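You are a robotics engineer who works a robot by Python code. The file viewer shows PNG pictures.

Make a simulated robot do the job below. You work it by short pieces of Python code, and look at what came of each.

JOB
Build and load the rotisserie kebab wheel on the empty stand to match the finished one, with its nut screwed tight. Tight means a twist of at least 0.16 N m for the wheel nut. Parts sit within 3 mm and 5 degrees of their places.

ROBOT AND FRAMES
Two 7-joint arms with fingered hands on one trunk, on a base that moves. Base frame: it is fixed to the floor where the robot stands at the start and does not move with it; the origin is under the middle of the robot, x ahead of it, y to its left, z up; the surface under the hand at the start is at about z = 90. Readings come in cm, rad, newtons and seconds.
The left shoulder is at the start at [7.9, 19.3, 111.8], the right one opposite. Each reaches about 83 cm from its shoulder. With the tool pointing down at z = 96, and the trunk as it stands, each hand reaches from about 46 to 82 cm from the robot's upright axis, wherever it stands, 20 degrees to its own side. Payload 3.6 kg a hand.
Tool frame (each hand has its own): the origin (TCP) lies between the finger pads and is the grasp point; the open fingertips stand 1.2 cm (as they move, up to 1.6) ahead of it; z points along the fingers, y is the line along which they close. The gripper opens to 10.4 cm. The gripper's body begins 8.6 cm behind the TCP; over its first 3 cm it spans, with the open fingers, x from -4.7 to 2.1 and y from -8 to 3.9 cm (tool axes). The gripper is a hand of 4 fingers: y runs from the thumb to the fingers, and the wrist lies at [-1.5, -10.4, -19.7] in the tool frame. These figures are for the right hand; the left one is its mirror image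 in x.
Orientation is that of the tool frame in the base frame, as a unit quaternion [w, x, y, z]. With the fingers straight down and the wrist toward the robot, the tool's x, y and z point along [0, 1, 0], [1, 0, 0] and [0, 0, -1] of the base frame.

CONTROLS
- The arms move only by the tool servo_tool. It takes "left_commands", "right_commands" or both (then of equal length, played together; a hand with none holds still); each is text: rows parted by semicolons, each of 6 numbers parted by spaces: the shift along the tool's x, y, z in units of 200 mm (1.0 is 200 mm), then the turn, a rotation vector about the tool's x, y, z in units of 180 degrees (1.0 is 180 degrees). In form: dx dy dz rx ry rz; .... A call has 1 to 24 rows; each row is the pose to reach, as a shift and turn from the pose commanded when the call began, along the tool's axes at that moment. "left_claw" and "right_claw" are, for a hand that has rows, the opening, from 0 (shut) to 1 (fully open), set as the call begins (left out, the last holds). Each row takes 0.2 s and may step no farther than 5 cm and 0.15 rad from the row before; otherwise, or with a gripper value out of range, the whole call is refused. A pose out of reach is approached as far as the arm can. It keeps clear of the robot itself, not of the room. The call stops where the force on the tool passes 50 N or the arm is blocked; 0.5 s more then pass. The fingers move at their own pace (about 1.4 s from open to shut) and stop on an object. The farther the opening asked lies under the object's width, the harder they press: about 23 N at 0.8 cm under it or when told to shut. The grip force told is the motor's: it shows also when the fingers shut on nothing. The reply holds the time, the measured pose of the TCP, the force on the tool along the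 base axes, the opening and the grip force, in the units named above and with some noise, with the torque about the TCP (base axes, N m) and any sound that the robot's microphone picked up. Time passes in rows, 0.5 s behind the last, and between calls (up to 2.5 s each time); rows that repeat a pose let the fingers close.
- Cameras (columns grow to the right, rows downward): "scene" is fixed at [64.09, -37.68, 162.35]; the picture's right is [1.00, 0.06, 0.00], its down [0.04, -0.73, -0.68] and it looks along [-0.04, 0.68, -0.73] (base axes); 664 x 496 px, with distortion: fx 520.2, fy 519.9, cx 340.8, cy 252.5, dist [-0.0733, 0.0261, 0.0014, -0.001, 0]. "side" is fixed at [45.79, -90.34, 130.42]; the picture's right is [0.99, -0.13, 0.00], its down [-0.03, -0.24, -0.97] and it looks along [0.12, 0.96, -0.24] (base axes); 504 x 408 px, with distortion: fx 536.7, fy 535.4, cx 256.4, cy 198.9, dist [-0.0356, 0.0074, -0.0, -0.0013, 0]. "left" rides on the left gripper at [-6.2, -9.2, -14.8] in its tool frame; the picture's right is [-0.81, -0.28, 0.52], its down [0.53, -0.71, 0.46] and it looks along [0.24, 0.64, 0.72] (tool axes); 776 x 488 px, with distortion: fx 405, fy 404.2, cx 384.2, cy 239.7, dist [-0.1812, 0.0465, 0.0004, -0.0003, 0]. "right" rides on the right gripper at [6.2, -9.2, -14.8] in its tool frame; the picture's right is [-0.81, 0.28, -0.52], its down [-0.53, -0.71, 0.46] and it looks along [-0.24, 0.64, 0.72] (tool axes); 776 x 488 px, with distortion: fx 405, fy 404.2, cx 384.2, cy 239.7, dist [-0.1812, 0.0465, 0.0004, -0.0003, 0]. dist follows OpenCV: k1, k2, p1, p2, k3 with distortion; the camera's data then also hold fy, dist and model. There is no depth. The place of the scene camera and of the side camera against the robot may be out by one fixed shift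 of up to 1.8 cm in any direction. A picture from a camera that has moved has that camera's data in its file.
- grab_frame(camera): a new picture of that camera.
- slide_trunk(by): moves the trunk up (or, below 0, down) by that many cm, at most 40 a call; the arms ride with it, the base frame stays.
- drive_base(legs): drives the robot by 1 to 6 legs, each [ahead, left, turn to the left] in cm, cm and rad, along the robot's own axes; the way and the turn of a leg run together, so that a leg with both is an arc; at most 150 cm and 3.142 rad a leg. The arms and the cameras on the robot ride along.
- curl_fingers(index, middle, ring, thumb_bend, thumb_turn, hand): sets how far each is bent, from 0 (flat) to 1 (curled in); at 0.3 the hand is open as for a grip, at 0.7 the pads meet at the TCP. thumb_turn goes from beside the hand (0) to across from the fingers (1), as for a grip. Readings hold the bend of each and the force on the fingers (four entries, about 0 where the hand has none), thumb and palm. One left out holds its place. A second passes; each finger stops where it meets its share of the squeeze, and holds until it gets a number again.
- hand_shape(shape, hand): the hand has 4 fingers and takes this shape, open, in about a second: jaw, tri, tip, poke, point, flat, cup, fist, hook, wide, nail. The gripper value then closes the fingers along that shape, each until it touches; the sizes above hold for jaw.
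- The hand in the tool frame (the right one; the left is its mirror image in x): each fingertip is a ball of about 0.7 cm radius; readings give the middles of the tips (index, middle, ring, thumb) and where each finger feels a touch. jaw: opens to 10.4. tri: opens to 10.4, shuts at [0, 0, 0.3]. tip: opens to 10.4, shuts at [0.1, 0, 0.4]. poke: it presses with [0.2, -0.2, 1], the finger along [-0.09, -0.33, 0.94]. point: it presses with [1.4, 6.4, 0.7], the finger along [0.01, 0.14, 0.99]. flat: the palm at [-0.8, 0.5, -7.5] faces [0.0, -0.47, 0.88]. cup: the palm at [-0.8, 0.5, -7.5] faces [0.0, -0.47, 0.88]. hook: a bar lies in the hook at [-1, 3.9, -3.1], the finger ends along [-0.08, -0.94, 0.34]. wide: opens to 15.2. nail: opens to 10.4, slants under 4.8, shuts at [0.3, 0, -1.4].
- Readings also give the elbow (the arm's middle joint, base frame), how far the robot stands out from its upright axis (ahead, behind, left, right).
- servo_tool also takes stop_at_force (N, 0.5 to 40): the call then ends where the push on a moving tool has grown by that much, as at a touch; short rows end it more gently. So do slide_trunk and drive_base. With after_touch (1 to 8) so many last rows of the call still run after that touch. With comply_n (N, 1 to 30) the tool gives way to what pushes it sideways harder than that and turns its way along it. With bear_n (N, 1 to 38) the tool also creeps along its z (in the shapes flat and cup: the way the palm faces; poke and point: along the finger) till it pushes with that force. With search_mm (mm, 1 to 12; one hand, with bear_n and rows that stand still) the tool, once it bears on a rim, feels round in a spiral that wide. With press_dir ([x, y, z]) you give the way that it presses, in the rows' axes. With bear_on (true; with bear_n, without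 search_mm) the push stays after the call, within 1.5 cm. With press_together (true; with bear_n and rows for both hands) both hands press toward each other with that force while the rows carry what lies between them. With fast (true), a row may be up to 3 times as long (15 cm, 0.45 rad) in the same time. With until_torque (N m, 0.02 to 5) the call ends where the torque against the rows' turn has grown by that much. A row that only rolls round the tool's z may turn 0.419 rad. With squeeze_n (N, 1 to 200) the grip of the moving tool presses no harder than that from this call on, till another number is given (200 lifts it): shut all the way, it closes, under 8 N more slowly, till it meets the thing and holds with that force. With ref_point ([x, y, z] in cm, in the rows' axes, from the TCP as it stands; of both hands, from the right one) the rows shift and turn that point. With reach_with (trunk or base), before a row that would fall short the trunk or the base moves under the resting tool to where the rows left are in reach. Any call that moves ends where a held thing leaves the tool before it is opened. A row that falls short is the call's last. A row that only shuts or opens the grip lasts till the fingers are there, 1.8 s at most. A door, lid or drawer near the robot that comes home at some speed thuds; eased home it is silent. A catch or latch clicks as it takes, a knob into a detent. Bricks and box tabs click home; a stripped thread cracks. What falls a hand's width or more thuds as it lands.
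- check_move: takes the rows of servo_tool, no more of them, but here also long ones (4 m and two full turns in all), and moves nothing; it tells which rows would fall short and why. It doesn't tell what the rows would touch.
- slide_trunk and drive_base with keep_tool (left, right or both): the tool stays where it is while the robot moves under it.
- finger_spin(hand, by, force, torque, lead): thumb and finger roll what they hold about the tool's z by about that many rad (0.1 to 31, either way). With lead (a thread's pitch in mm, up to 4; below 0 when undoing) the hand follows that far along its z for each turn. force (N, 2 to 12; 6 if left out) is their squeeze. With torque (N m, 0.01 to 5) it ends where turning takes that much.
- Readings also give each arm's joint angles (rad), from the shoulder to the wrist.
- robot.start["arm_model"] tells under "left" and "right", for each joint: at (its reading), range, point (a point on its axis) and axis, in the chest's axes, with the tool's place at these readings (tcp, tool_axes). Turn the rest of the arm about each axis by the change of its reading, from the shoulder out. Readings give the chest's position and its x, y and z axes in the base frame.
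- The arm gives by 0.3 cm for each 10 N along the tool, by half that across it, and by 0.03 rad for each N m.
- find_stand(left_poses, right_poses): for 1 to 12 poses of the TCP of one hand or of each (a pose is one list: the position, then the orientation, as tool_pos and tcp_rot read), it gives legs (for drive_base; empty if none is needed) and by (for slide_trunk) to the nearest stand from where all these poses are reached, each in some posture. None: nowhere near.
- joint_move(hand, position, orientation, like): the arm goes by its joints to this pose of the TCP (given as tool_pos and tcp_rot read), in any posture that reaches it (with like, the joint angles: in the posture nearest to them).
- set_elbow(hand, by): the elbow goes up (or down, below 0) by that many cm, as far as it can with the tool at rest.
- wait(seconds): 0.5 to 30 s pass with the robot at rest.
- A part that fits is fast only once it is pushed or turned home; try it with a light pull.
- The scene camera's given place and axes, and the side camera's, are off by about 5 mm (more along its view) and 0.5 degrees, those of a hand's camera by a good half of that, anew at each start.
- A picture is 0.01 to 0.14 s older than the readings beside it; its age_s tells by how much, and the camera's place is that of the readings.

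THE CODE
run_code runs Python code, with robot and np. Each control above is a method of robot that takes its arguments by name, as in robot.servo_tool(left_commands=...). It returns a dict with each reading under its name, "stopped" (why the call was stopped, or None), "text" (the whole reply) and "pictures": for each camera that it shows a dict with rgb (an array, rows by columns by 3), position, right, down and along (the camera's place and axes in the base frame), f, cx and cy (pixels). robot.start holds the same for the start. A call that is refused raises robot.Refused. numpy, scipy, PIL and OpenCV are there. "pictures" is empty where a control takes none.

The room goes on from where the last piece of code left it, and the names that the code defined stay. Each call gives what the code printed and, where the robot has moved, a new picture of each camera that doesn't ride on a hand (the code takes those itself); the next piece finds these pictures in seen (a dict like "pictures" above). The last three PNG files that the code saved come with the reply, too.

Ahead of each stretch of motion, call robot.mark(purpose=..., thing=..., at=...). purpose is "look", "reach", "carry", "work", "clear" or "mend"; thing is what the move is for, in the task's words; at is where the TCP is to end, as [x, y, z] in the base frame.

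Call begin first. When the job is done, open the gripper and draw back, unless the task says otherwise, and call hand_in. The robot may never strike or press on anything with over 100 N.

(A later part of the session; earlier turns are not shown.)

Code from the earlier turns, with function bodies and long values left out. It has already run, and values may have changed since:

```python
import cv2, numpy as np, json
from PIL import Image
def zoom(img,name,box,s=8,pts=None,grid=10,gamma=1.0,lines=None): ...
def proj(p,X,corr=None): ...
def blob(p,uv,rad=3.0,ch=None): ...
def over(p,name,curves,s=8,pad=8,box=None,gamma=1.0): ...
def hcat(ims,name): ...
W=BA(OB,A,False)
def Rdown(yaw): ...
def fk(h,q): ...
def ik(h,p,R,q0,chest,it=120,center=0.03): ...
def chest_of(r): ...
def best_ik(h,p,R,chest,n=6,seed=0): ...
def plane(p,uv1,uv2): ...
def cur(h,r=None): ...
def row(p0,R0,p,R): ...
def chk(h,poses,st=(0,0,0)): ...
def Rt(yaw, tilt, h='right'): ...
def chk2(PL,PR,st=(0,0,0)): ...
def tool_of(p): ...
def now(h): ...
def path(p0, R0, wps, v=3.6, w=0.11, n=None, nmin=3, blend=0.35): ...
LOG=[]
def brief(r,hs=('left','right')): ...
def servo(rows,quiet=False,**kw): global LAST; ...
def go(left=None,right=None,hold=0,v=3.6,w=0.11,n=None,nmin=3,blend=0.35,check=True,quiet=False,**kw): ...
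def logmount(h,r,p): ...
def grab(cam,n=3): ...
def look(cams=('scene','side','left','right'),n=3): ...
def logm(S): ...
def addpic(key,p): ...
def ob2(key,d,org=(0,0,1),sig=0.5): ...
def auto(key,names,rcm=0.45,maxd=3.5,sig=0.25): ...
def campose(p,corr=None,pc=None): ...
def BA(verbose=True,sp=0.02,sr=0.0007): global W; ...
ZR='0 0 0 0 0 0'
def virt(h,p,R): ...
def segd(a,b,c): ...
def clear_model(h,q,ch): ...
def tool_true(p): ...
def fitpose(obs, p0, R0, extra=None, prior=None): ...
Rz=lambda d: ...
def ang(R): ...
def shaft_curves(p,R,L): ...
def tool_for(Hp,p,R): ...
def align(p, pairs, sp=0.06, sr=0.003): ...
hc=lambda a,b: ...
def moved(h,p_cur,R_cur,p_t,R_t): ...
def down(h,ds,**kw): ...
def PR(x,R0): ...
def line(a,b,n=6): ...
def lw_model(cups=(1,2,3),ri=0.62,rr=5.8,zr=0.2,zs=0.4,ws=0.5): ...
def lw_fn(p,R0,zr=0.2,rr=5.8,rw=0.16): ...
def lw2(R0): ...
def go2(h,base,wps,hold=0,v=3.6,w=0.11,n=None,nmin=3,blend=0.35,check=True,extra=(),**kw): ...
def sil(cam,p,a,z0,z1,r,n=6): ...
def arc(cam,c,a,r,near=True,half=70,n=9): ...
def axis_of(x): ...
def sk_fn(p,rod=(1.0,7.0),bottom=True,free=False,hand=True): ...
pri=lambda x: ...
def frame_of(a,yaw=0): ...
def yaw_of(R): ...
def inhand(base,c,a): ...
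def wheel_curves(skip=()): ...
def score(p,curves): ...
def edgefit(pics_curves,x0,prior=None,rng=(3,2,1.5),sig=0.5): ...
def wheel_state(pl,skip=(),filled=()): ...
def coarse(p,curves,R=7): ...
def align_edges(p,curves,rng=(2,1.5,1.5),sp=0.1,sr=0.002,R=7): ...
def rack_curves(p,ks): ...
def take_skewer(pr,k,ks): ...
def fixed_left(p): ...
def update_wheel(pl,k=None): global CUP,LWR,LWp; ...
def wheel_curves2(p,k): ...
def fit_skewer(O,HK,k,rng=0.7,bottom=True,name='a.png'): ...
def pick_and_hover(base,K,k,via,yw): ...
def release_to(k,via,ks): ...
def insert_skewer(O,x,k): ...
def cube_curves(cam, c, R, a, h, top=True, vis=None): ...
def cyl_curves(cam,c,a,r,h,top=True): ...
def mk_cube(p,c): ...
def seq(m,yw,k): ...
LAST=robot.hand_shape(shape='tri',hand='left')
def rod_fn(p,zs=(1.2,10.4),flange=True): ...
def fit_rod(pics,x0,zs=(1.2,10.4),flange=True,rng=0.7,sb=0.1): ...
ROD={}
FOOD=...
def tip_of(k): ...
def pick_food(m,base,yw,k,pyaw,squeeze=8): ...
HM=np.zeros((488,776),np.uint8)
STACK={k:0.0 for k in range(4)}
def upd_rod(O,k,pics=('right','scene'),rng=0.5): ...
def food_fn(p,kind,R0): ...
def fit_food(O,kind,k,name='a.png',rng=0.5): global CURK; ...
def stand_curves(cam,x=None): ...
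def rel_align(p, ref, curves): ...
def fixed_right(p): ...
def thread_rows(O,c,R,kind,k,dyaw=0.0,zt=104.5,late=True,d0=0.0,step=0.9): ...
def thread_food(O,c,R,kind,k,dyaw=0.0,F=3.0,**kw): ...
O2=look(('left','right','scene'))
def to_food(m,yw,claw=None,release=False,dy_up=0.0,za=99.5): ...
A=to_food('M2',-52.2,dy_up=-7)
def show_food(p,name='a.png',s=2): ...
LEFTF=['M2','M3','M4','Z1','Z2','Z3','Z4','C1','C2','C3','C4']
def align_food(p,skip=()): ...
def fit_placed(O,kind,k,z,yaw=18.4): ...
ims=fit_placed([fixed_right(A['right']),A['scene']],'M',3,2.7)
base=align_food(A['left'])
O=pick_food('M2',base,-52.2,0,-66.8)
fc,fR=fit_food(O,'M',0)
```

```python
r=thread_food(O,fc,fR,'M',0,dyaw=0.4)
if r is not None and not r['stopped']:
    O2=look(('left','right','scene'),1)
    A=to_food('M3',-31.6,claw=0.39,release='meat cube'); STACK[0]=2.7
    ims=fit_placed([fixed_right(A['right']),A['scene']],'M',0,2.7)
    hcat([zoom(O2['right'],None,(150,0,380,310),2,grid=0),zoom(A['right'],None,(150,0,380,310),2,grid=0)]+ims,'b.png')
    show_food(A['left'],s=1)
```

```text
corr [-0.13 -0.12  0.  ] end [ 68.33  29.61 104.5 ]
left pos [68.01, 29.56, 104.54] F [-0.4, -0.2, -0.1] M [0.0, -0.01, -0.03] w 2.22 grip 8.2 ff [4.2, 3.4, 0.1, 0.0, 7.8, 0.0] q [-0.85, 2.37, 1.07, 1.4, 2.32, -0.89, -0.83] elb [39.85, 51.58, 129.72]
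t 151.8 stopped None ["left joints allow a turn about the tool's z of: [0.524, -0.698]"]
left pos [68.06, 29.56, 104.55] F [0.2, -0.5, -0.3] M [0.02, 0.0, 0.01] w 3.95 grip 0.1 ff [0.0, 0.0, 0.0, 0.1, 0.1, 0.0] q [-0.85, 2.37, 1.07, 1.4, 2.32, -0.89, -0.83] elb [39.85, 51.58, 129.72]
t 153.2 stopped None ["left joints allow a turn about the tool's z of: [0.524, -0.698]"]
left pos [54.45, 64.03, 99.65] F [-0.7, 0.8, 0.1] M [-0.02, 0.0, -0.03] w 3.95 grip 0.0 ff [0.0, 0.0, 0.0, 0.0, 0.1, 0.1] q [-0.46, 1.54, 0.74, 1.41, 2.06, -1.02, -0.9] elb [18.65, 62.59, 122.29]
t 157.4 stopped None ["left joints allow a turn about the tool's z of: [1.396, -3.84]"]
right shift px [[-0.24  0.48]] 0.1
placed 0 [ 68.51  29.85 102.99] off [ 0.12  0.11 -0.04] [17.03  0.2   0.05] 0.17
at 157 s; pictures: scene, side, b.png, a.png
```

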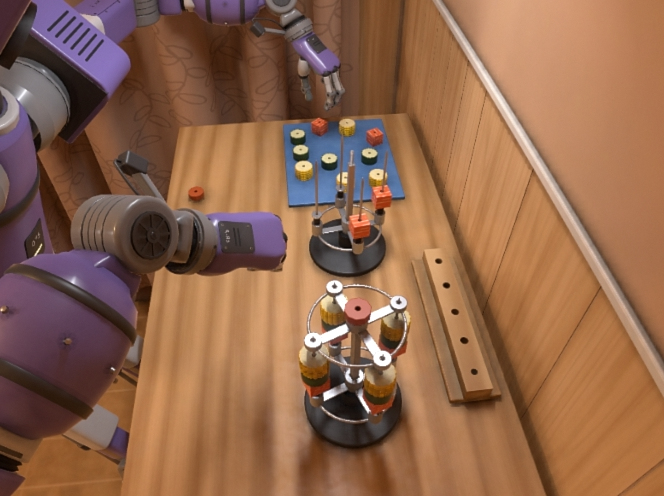

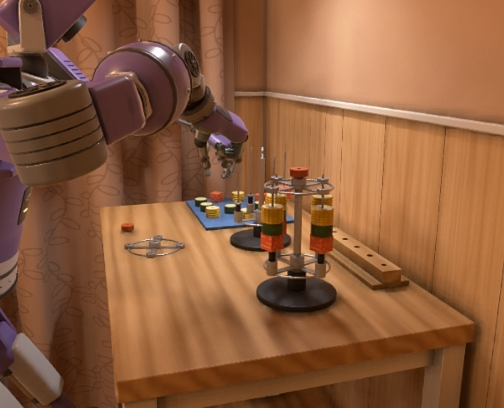

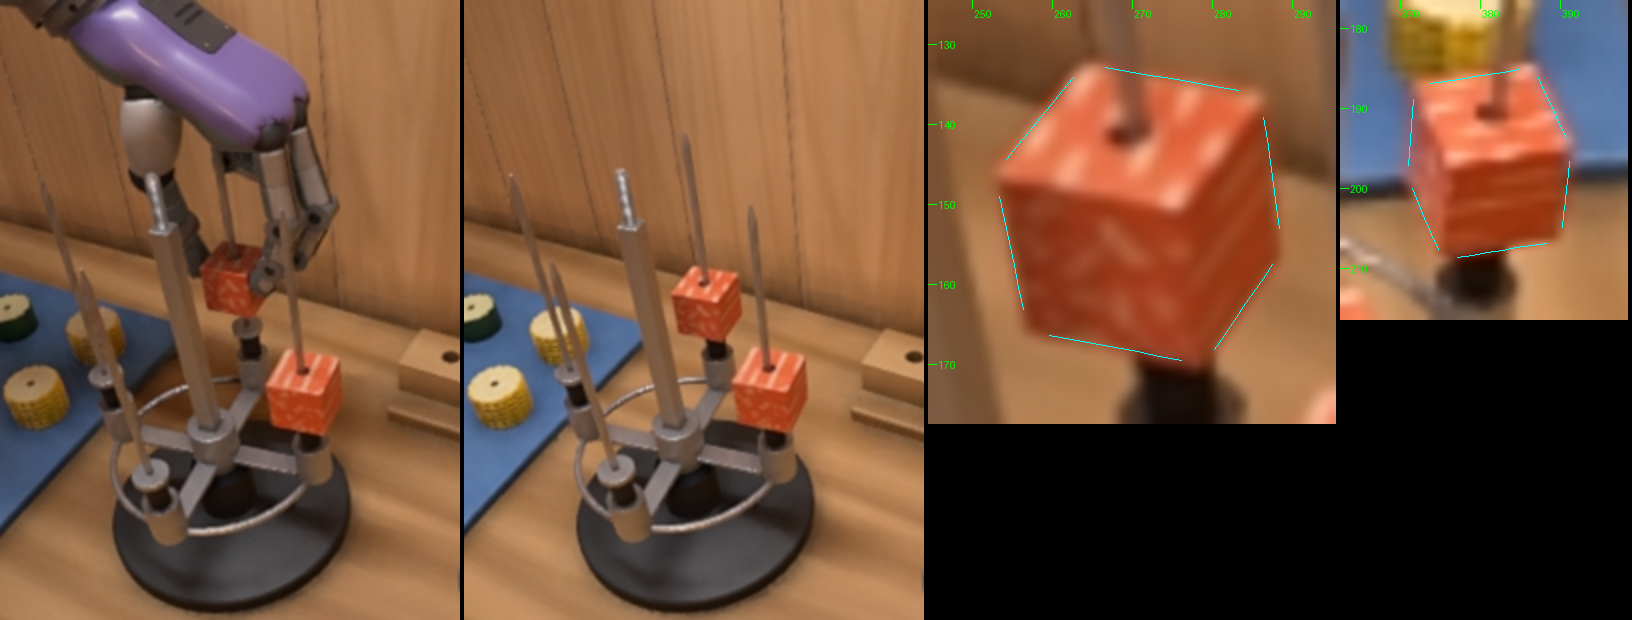

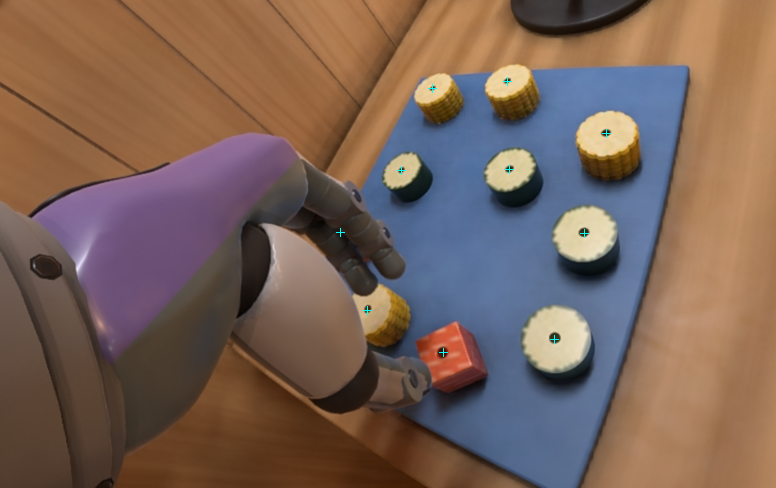

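```python
ROD0={k:ROD[k].copy() for k in range(4)}
def upd_rod(O,k,pics=('right','scene'),rng=0.6):
    z0=STACK[k]+(1.2 if STACK[k]==0 else 1.0); zs=(z0,9.6 if k==CURK else 10.4)
    if k==CURK and STACK[k]>4: zs=(z0,9.9)
    fs=[(O[c],rod_fn(O[c],zs,STACK[k]==0)) for c in pics]; g=np.arange(-rng,rng+.01,0.1); r0=ROD0[k]
    mk=lambda t:np.r_[r0[:2]+6.0*(t-r0[3:5]),r0[2],t]
    x=max((mk(ROD[k][3:5]+np.array([dx,dy])/17) for dx in g for dy in g),key=lambda x:sum(score(p,f(x)[:2]) for p,f in fs))
    x,sd,md=edgefit(fs,x,prior=lambda x:(x[:3]-mk(x[3:5])[:3])/[0.05,0.05,0.01],rng=(2,1.5,1.2))
    ROD[k]=x; return fs,md
CURK=-1
for k in range(4):
    fs,md=upd_rod(A,k); print(k,md,(ROD[k]-ROD0[k]).round(3),tip_of(k).round(2))
base=align_food(A['left']); print(base[0],yaw_of(base[1]))
O=pick_food('M3',base,-31.6,2,-66.8); LEFTF.remove('M3')
fc,fR=fit_food(O,'M',2)
```

```text
0 0.17 [ 0.137  0.009 -0.     0.02   0.004] [ 68.75  29.7  111.75]
1 0.19 [0.152 0.026 0.002 0.023 0.005] [ 61.42  33.48 111.8 ]
2 0.23 [0.185 0.088 0.007 0.021 0.007] [ 57.72  26.07 111.75]
3 0.13 [ 0.145  0.02  -0.     0.02   0.005] [ 65.07  22.4  111.73]
aligned on ['Z1', 'Z2', 'Z3', 'Z4', 'C1', 'C2', 'C3'] max res 0.23 [-0.003  0.028 -0.018 -0.001  0.     0.001]
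[54.661 63.98  99.638] -31.768315996030406
left pos [54.5, 63.91, 93.36] F [0.6, -0.8, 0.4] M [0.01, 0.04, -0.01] w 3.95 grip 0.0 ff [0.0, 0.0, 0.0, 0.1, 0.0, 0.1] q [-0.57, 1.61, 0.6, 1.37, 2.26, -0.81, -1.06] elb [20.4, 62.5, 122.78]
t 158.9 stopped None ["left joints allow a turn about the tool's z of: [1.047, -3.84]", 'the left forearm leant on something, up to 10 N']
left pos [54.45, 63.89, 93.34] F [-0.3, -0.9, -0.1] M [0.01, 0.02, 0.01] w 2.35 grip 8.0 ff [4.2, 3.0, 0.1, 0.0, 6.9, 0.0] q [-0.57, 1.61, 0.6, 1.38, 2.26, -0.81, -1.06] elb [19.92, 62.7, 122.69]
t 160.6 stopped None ["left joints allow a turn about the tool's z of: [1.047, -3.84]"]
[[-0.83, 1.83, 0.45], [0.9, 1.92, 0.28], [2.46, -0.73, -6.23], [-0.02, -1.98, 0.32]] [[-0.84, 1.28, 0.41], [0.9, 1.41, 0.29], None, [-0.11, -1.43, 0.29]]
left pos [57.73, 26.02, 115.25] F [0.1, 0.4, 0.1] M [-0.03, -0.03, -0.02] w 2.35 grip 8.3 ff [4.1, 2.9, 0.1, 0.1, 7.0, 0.0] q [-0.48, 2.2, 1.05, 1.86, 2.24, -0.94, -0.46] elb [33.24, 55.43, 134.91]
t 164.6 stopped None ["left joints allow a turn about the tool's z of: [1.222, -2.094]"]
right shift px [[0.13 0.75]] 0.11
left align (array([1.5, 1. ]), array([-0.056, -0.021,  0.066,  0.   ,  0.   ,  0.002]), 0.41) rods [0.16, 0.2, 0.27, 0.11]
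food [ 57.961  26.108 115.715] [-70.66  -0.09  -0.23] 0.28 c-c0 [-0.06   0.063  0.145] bottom-tip [0.244 0.06  1.269] rod tilt [ 0.021 -0.008]
at 165 s; pictures: scene, side, a.png
```

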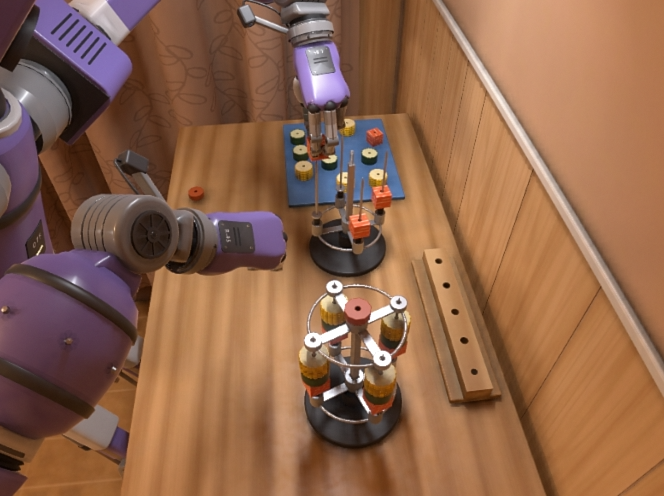

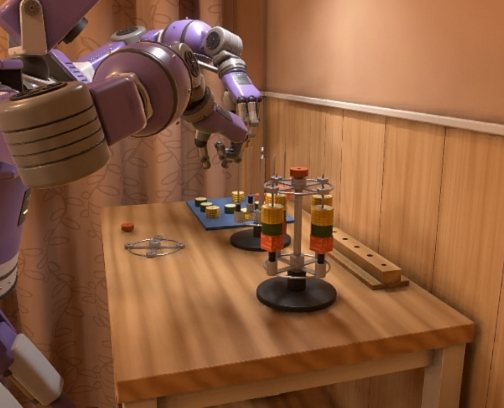

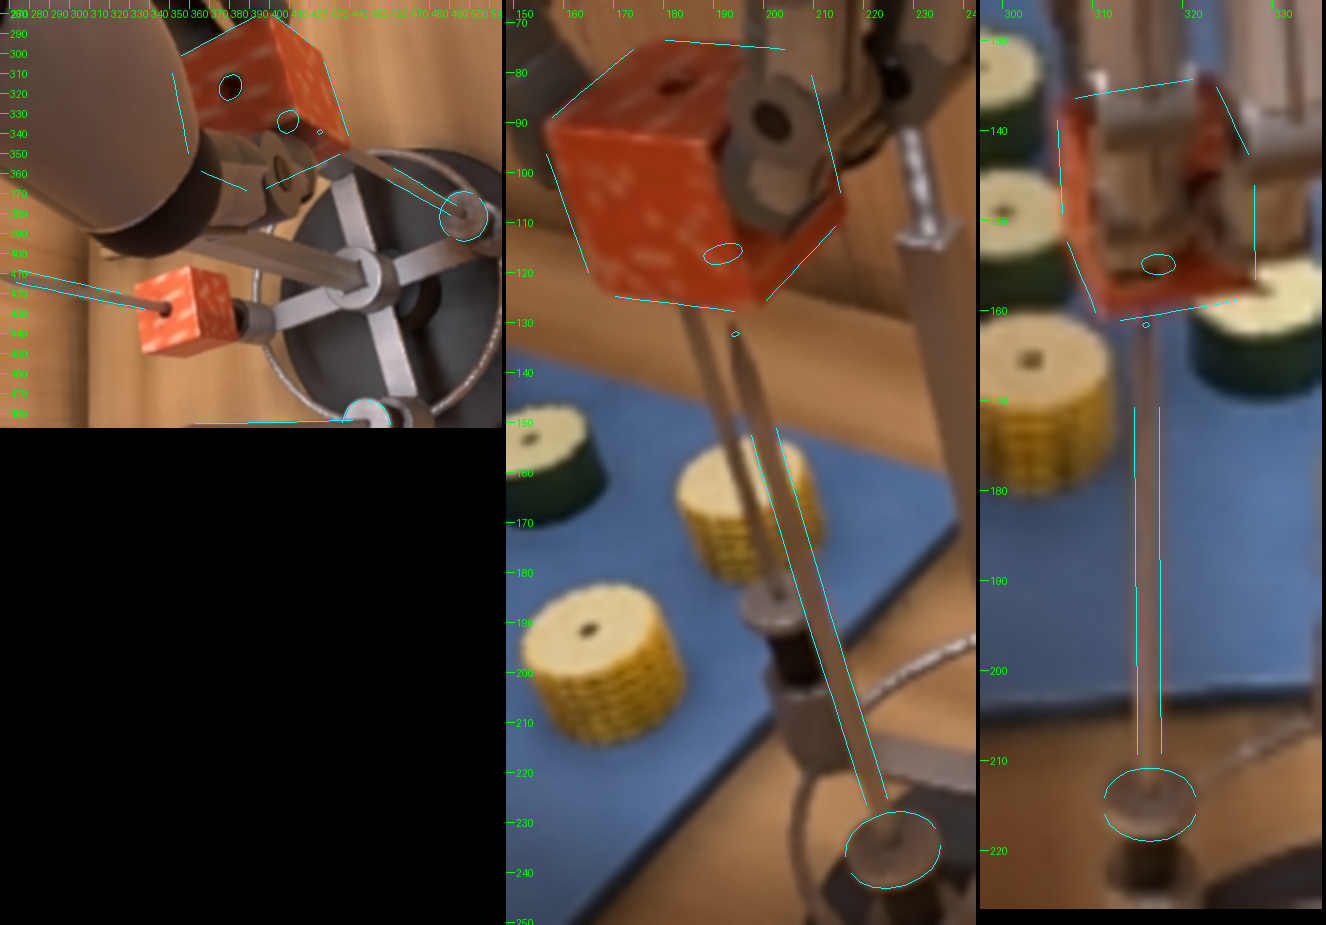

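```python
def armpts(q,ch,h='left'):
    _,_,P,_=fk(h,q); return P@ch[1].T+ch[0]
def left_ext(P):
    return max((P[4]+(P[5]-P[4])*0.3)[1]+6.7,(P[4]+(P[5]-P[4])*0.55)[1]+6.7,P[3][1]+6,P[5][1]+5,P[4][1]+5.5)
for L in LOG[-12:]:
    P=armpts(L['left_joint angles'],chest_of(L)); print(L['t'],'stands',round(L['stands out'][2]+12.3,1),'model',round(left_ext(P),1),P[3:7].round(1).tolist())
S=look(('scene','side'))
s0=robot.start['pictures']
hcat([zoom(s0['scene']['rgb'],None,(130,0,450,210),2,grid=0),zoom(S['scene'],None,(130,0,450,210),2,grid=0)],'a.png')
hcat([zoom(s0['side']['rgb'],None,(0,0,300,260),2,grid=0),zoom(S['side'],None,(0,0,300,260),2,grid=0)],'b.png')
```

```text
134.0 stands 52.8 model 52.3 [[43.8, 46.3, 127.9], [49.0, 38.2, 127.0], [54.4, 19.6, 124.3], [57.4, 20.9, 120.0]]
135.7 stands 52.8 model 52.3 [[43.7, 46.3, 127.9], [49.0, 38.2, 127.0], [54.3, 19.6, 124.3], [57.4, 20.9, 120.0]]
139.9 stands 75.0 model 73.2 [[22.5, 62.2, 123.1], [31.4, 65.8, 121.9], [50.7, 67.1, 119.2], [52.8, 64.5, 114.8]]
141.5 stands 75.0 model 73.0 [[23.9, 62.0, 123.2], [32.4, 65.5, 120.2], [50.7, 67.0, 113.3], [52.6, 64.4, 108.9]]
143.2 stands 75.0 model 73.1 [[23.9, 62.0, 123.2], [32.4, 65.6, 120.2], [50.7, 67.0, 113.3], [52.7, 64.4, 108.9]]
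146.8 stands 58.1 model 56.6 [[38.9, 50.6, 133.7], [48.3, 48.8, 134.8], [65.7, 39.8, 135.0], [67.0, 36.8, 130.6]]
151.8 stands 59.1 model 57.5 [[39.7, 51.5, 129.6], [49.0, 49.3, 128.5], [65.5, 39.5, 124.4], [66.7, 36.6, 120.0]]
153.2 stands 59.1 model 57.5 [[39.7, 51.5, 129.6], [49.0, 49.3, 128.6], [65.5, 39.6, 124.5], [66.8, 36.6, 120.1]]
157.4 stands 77.9 model 75.9 [[18.7, 62.8, 122.2], [27.2, 67.3, 121.3], [46.4, 70.7, 119.3], [49.2, 69.0, 114.9]]
158.9 stands 78.1 model 75.8 [[20.1, 62.7, 122.6], [28.2, 67.2, 119.8], [46.3, 70.6, 113.2], [49.1, 68.9, 108.8]]
160.6 stands 78.1 model 75.7 [[20.1, 62.7, 122.6], [28.2, 67.2, 119.8], [46.3, 70.6, 113.2], [49.1, 68.9, 108.8]]
164.6 stands 62.9 model 61.2 [[33.1, 55.2, 134.9], [41.5, 50.4, 135.7], [55.1, 36.3, 134.9], [56.4, 33.3, 130.6]]
at 165 s; pictures: a.png, b.png
```

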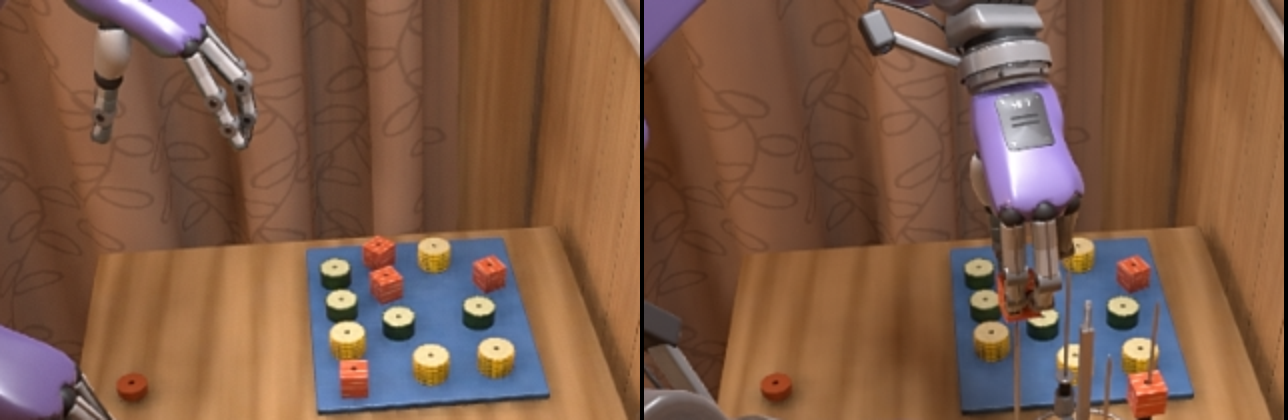

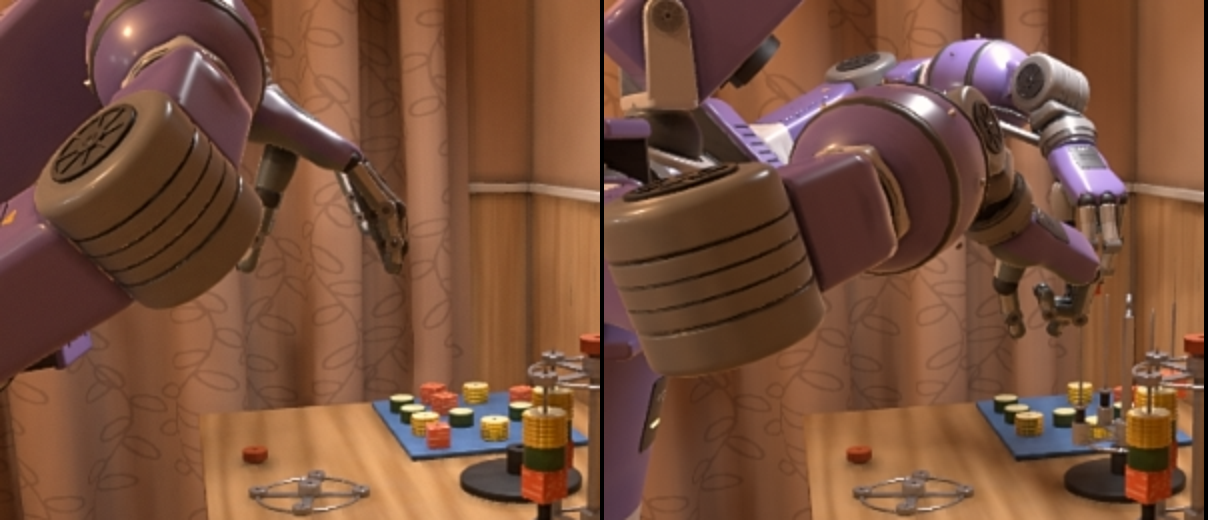

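```python
q=np.array(LAST['left_joint angles']); ch=chest_of(LAST)
for m,yw in [('M4',38.4),('C4',18),('Z1',18),('Z1',0),('Z2',-20),('Z2',-50),('Z3',-50),('Z4',-50),('Z4',-67),('C1',-67),('C3',-67)]:
    qq,e1,e2,mg,P=ik('left',W[m]+[0,0,-0.4],Rdown(yw),[-0.9,1.8,0.9,1.4,2.0,-1.0,np.radians(yw)*1.0-0.3],ch)
    print(m,yw,round(e1,2),qq.round(2),'ext',round(left_ext(P)+2,1))
r=thread_food(O,fc,fR,'M',2,dyaw=-0.8)
if r is not None and not r['stopped']:
    O2=look(('left','right','scene'),1)
    A=to_food('M4',38.4,claw=0.39,release='meat cube'); STACK[2]=2.7
    CURK=-1
    fixed_right(A['right'])
    for k in range(4): upd_rod(A,k)
    ims=fit_placed([A['right'],A['scene']],'M',2,2.7)
    hcat([zoom(O2['right'],None,(150,0,380,310),2,grid=0),zoom(A['right'],None,(150,0,380,310),2,grid=0)]+ims,'b.png')
    show_food(A['left'],s=1); print(LAST['stands out'])
```

```text
M4 38.4 0.0 [-0.69  2.17  0.44  1.44  1.18 -0.65  1.43] ext 65.9
C4 18 0.0 [-0.39  1.88  0.22  1.55  1.32 -0.44  0.78] ext 71.9
Z1 18 0.0 [-0.21  1.06  0.61  2.02  0.88 -1.12  0.5 ] ext 69.0
Z1 0 0.0 [-0.19  1.04  0.64  1.92  1.15 -1.07  0.01] ext 70.6
Z2 -20 0.0 [-0.14  1.16  0.5   1.93  1.36 -1.   -0.24] ext 69.9
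Z2 -50 0.0 [ 0.09  1.28  0.25  1.69  1.8  -1.13 -0.95] ext 72.5
Z3 -50 0.0 [-0.72  1.82  0.66  1.55  2.36 -0.71 -1.15] ext 71.0
Z4 -50 0.0 [-1.1   2.09  1.02  1.02  2.56 -0.91 -1.33] ext 70.8
Z4 -67 1.36 [-1.14  2.24  0.99  0.72  2.72 -1.21 -1.69] ext 71.2
C1 -67 0.0 [-0.56  1.75  0.54  1.72  2.31 -0.84 -1.3 ] ext 70.1
C3 -67 0.03 [-1.14  2.25  1.1   0.98  2.54 -1.04 -1.44] ext 65.3
corr [-0.16 -0.1   0.  ] end [ 57.47  26.07 104.5 ]
left pos [57.36, 26.16, 104.47] F [0.5, 0.3, -0.1] M [0.0, 0.01, -0.03] w 2.35 grip 7.8 ff [4.6, 3.0, 0.0, 0.1, 7.6, 0.0] q [-0.64, 2.2, 0.93, 1.94, 2.1, -0.72, -0.47] elb [34.74, 55.51, 131.6]
t 169.4 stopped None ["left joints allow a turn about the tool's z of: [1.396, -0.349]"]
left pos [57.37, 26.17, 104.52] F [-0.1, -0.4, 0.8] M [0.03, -0.02, 0.01] w 3.98 grip 0.2 ff [0.0, 0.0, 0.1, 0.0, 0.0, 0.0] q [-0.63, 2.2, 0.93, 1.94, 2.1, -0.72, -0.47] elb [34.74, 55.51, 131.6]
t 171.0 stopped None ["left joints allow a turn about the tool's z of: [1.396, -0.349]"]
left pos [67.8, 60.51, 99.55] F [-0.6, 0.6, 0.0] M [0.02, 0.02, 0.0] w 4.0 grip 0.1 ff [0.0, 0.0, 0.1, 0.0, 0.1, 0.0] q [-0.6, 2.1, 0.55, 1.46, 1.27, -0.8, 1.24] elb [31.94, 57.29, 130.56]
t 176.4 stopped None ["left joints allow a turn about the tool's z of: [1.571, -1.396]"]
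right shift px [[-0.09  0.52]] 0.09
placed 2 [ 57.32  26.09 103.09] off [0.01 0.05 0.07] [15.84  0.04 -0.14] 0.29
[61.8, 26.0, 54.4, 52.5]
at 176 s; pictures: scene, side, b.png, a.png
```

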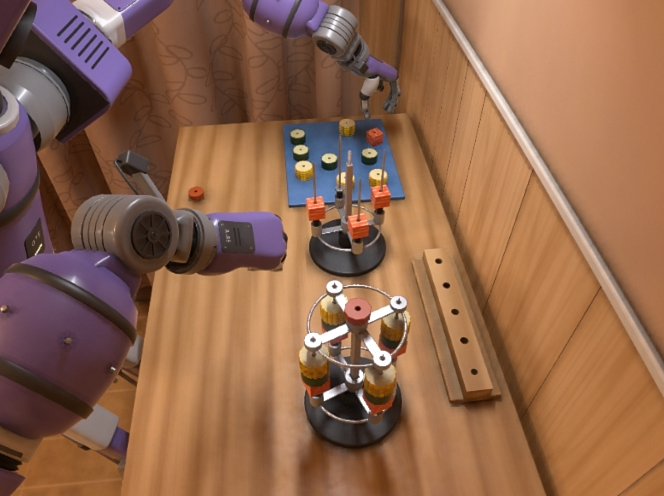

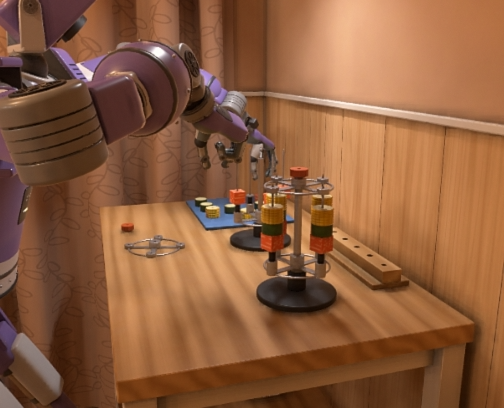

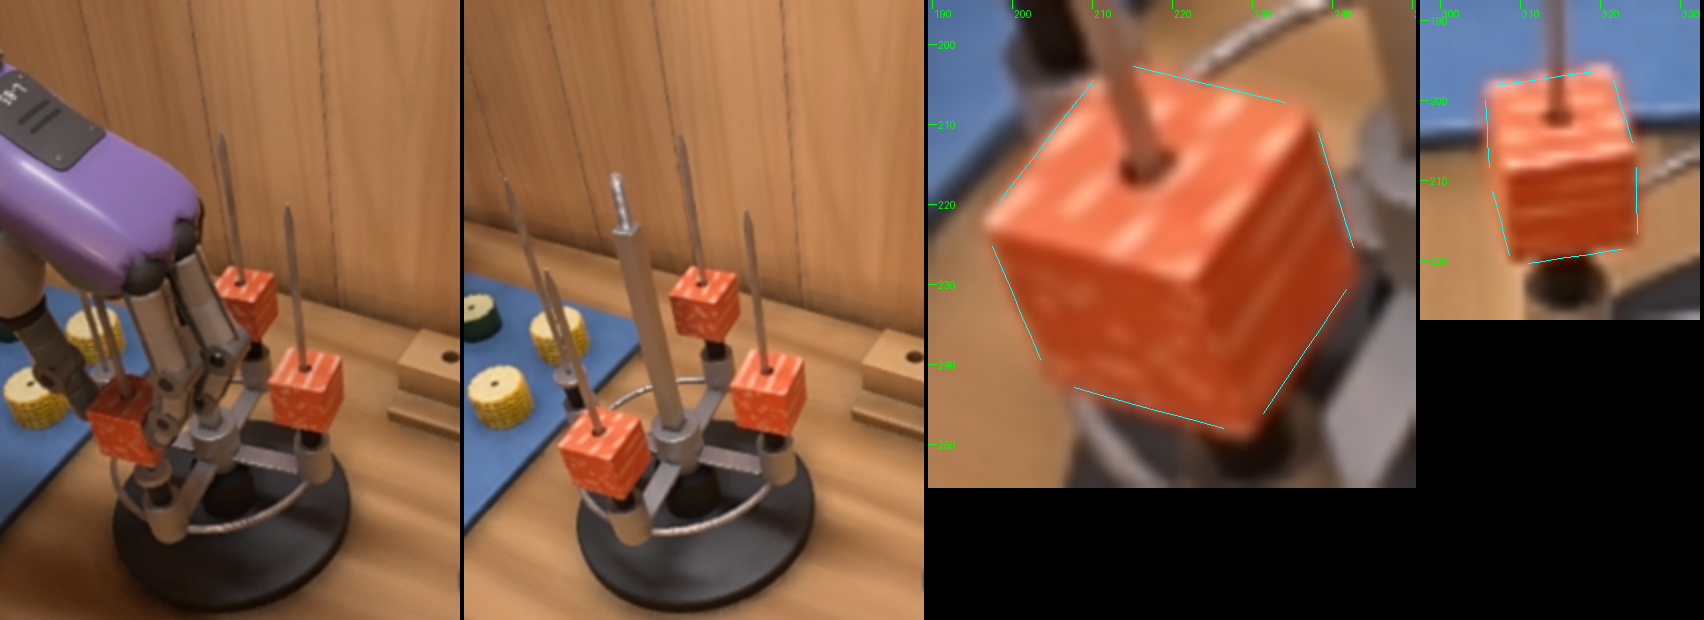

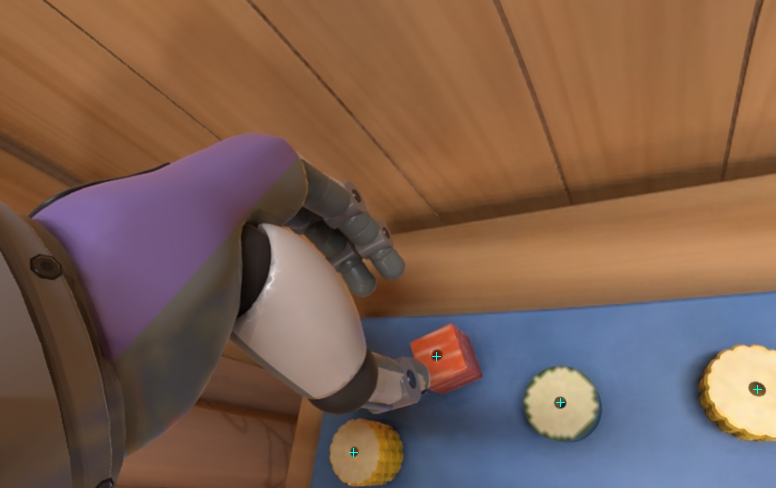

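```python
base=align_food(A['left']); print(base[0],yaw_of(base[1]))
A['left']['mask']=HM
R0=Rz(33.6); c0=W['M4']
fs=[(p,food_fn(p,'M',R0)) for p in (A['left'],A['right'],A['scene'])]
x,sd,md=edgefit(fs,np.r_[c0,0,0,0],prior=lambda x:np.r_[x[3:5]/0.003,x[5]/0.2,(x[:3]-c0)/0.1],rng=(3,2,1.5,1.5))
c,R=PR(x,R0); print(c,c0,ang(R),md)
hcat([over(p,None,[q for q,_ in g(x)],5) for p,g in fs],'b.png')
yw=ang(R)[0]+4.8
if abs(yw-38.4)<6:
    O=pick_food('M4',base,yw,1,23.2); LEFTF.remove('M4')
    fc,fR=fit_food(O,'M',1)
```

```text
aligned on ['Z4', 'C3', 'C4'] max res 1.53 [-0.005  0.002 -0.025 -0.    -0.001  0.001]
[67.786 60.614 99.543] 37.88332555400171
[67.478 60.752 93.971] [67.438 60.754 93.93 ] [33.83 -0.01 -0.02] 0.15
left pos [67.27, 60.73, 93.45] F [0.2, -0.3, 0.3] M [0.02, 0.02, 0.04] w 4.0 grip 0.0 ff [0.0, 0.0, 0.0, 0.0, 0.0, 0.0] q [-0.74, 2.13, 0.54, 1.44, 1.14, -0.7, 1.43] elb [33.5, 56.97, 128.57]
t 177.9 stopped None ["left joints allow a turn about the tool's z of: [0.349, -1.396]"]
left pos [67.26, 60.74, 93.45] F [0.0, -0.2, -0.3] M [0.04, 0.01, 0.01] w 2.43 grip 8.0 ff [3.6, 3.6, 0.0, 0.0, 7.2, 0.0] q [-0.74, 2.13, 0.54, 1.44, 1.14, -0.7, 1.43] elb [33.5, 56.97, 128.57]
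t 179.6 stopped None ["left joints allow a turn about the tool's z of: [0.349, -1.396]"]
[[-0.93, 1.76, 0.42], [0.87, 1.96, 0.42], [2.46, -0.67, -6.18], [-0.05, -1.98, 0.31]] [[-0.75, 1.24, 0.39], [0.9, 1.24, 0.42], None, [-0.06, -1.5, 0.4]]
left pos [60.85, 33.31, 115.14] F [0.2, 1.1, -0.3] M [-0.01, -0.02, -0.02] w 2.42 grip 7.9 ff [3.6, 3.5, 0.0, 0.0, 7.1, 0.1] q [-0.21, 2.38, 0.77, 2.05, 1.47, -1.2, 1.56] elb [31.68, 51.42, 141.48]
t 183.2 stopped None ["left joints allow a turn about the tool's z of: [2.967, -1.047]"]
right shift px [[-0.14  0.53]] 0.1
left align (array([ 1. , -0.5]), array([-0.046, -0.011, -0.038, -0.001, -0.002, -0.   ]), 0.26) rods [0.13, 0.19, 0.21, 0.16]
food [ 60.854  33.164 115.707] [18.94 -0.51 -0.06] 0.33 c-c0 [-0.028 -0.096  0.117] bottom-tip [-0.122 -0.198  1.208] rod tilt [-0.004 -0.01 ]
at 183 s; pictures: scene, side, b.png, a.png
```

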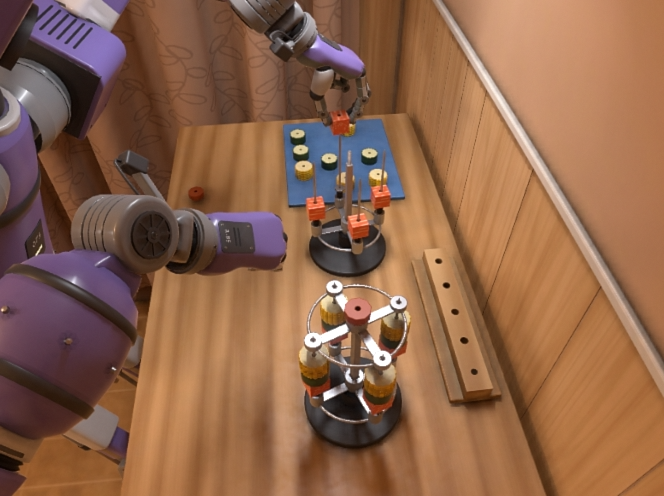

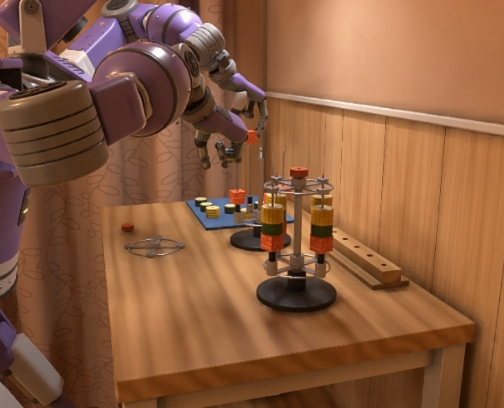

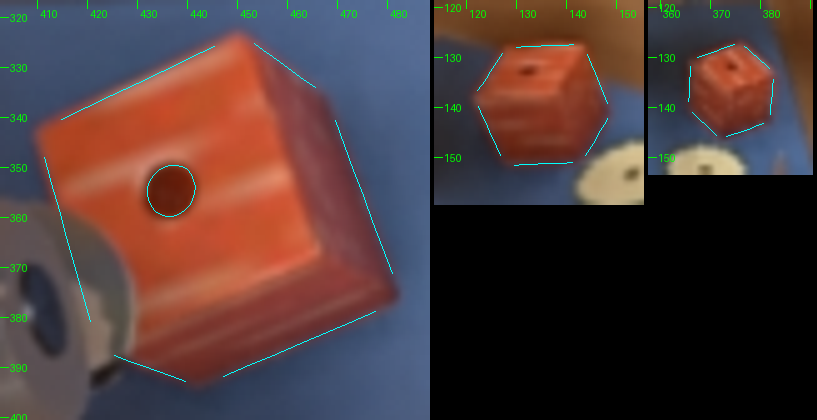

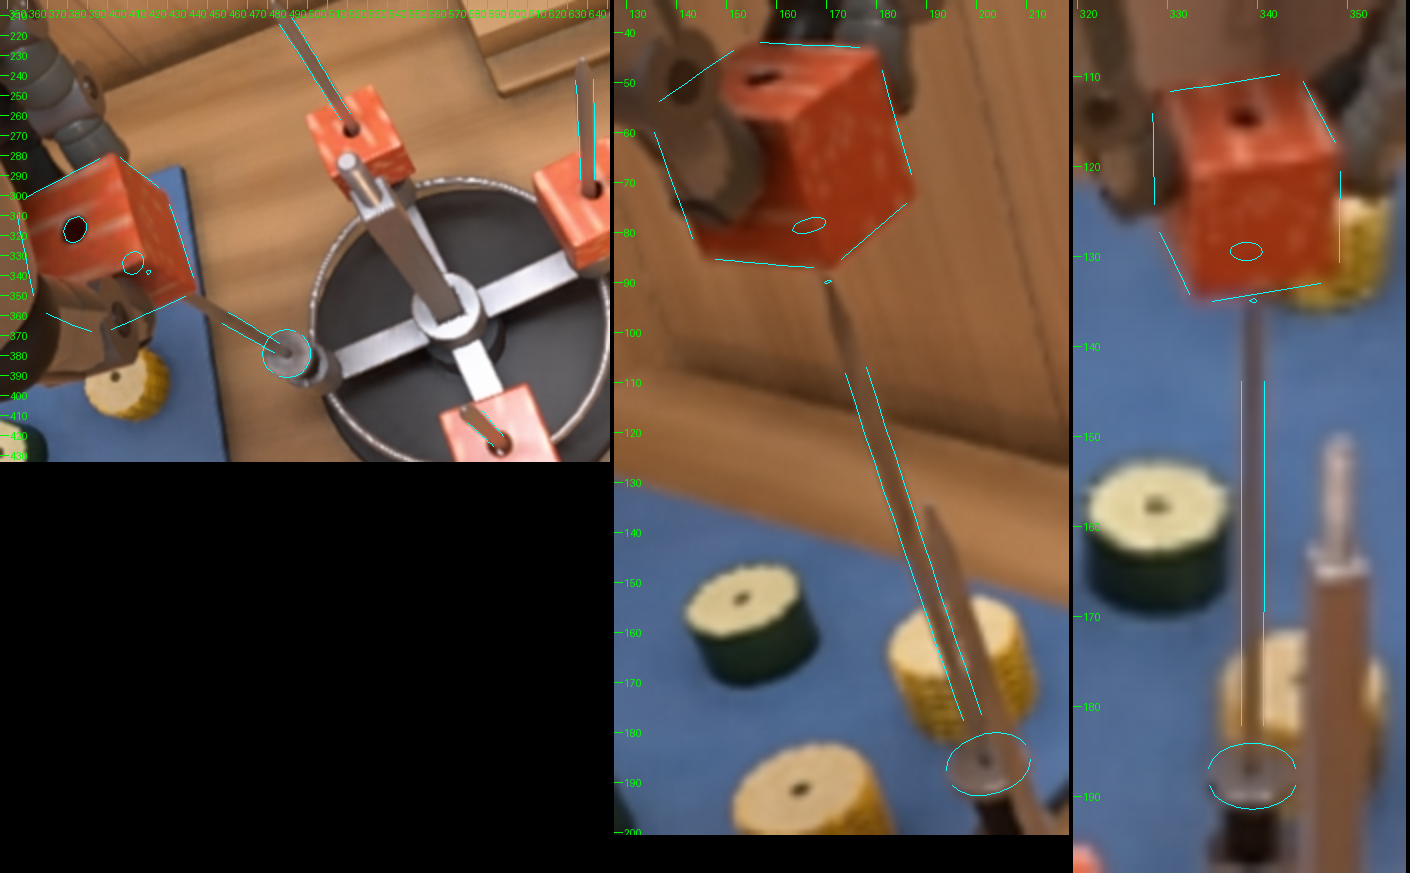

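```python
def after_thread(r,kind,k,nxt,yw,claw=0.47,dy_up=0.0):
    global A,O2,CURK
    O2=look(('left','right','scene'),1)
    A=to_food(nxt,yw,claw=claw,release=FOOD[kind]['name'],dy_up=dy_up); STACK[k]+=FOOD[kind]['h']
    CURK=-1; fixed_right(A['right'])
    for j in range(4): upd_rod(A,j)
    ims=fit_placed([A['right'],A['scene']],kind,k,STACK[k])
    hcat([zoom(O2['right'],None,(150,0,380,310),2,grid=0),zoom(A['right'],None,(150,0,380,310),2,grid=0)]+ims,'b.png')
    show_food(A['left'],s=1); print(LAST['stands out'])
r=thread_food(O,fc,fR,'M',1,dyaw=-0.3)
if r is not None and not r['stopped']: after_thread(r,'M',1,'Z4',15)
```

```text
corr [0.13 0.16 0.  ] end [ 61.07  33.49 104.5 ]
left pos [61.14, 33.57, 104.38] F [0.0, 0.3, -0.3] M [0.01, 0.04, 0.02] w 2.34 grip 8.3 ff [4.0, 3.6, 0.1, 0.1, 7.3, 0.0] q [-0.47, 2.37, 0.74, 2.12, 1.15, -1.14, 1.8] elb [35.78, 52.06, 136.72]
t 188.1 stopped None ["left joints allow a turn about the tool's z of: [3.142, -1.222]"]
left pos [61.14, 33.56, 104.41] F [-0.3, 0.4, 0.4] M [0.0, -0.03, 0.02] w 4.8 grip 0.1 ff [0.0, 0.0, 0.0, 0.1, 0.1, 0.1] q [-0.47, 2.37, 0.74, 2.12, 1.15, -1.14, 1.8] elb [35.78, 52.06, 136.72]
t 189.5 stopped None ["left joints allow a turn about the tool's z of: [3.142, -1.222]"]
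left pos [66.36, 54.08, 99.74] F [-0.2, 0.1, 0.3] M [0.03, 0.01, 0.01] w 4.82 grip 0.0 ff [0.1, 0.0, 0.0, 0.0, 0.1, 0.0] q [-0.58, 1.99, 0.65, 1.65, 1.24, -0.74, 0.93] elb [29.66, 59.41, 129.25]
t 193.1 stopped None ["left joints allow a turn about the tool's z of: [1.745, -2.094]"]
right shift px [[-0.02 -0.04]] 0.09
placed 1 [ 61.08  33.53 103.05] off [ 0.05  0.03 -0.02] [18.56 -0.01  0.04] 0.22
[61.7, 26.0, 54.2, 52.5]
at 193 s; pictures: scene, side, b.png, a.png
```

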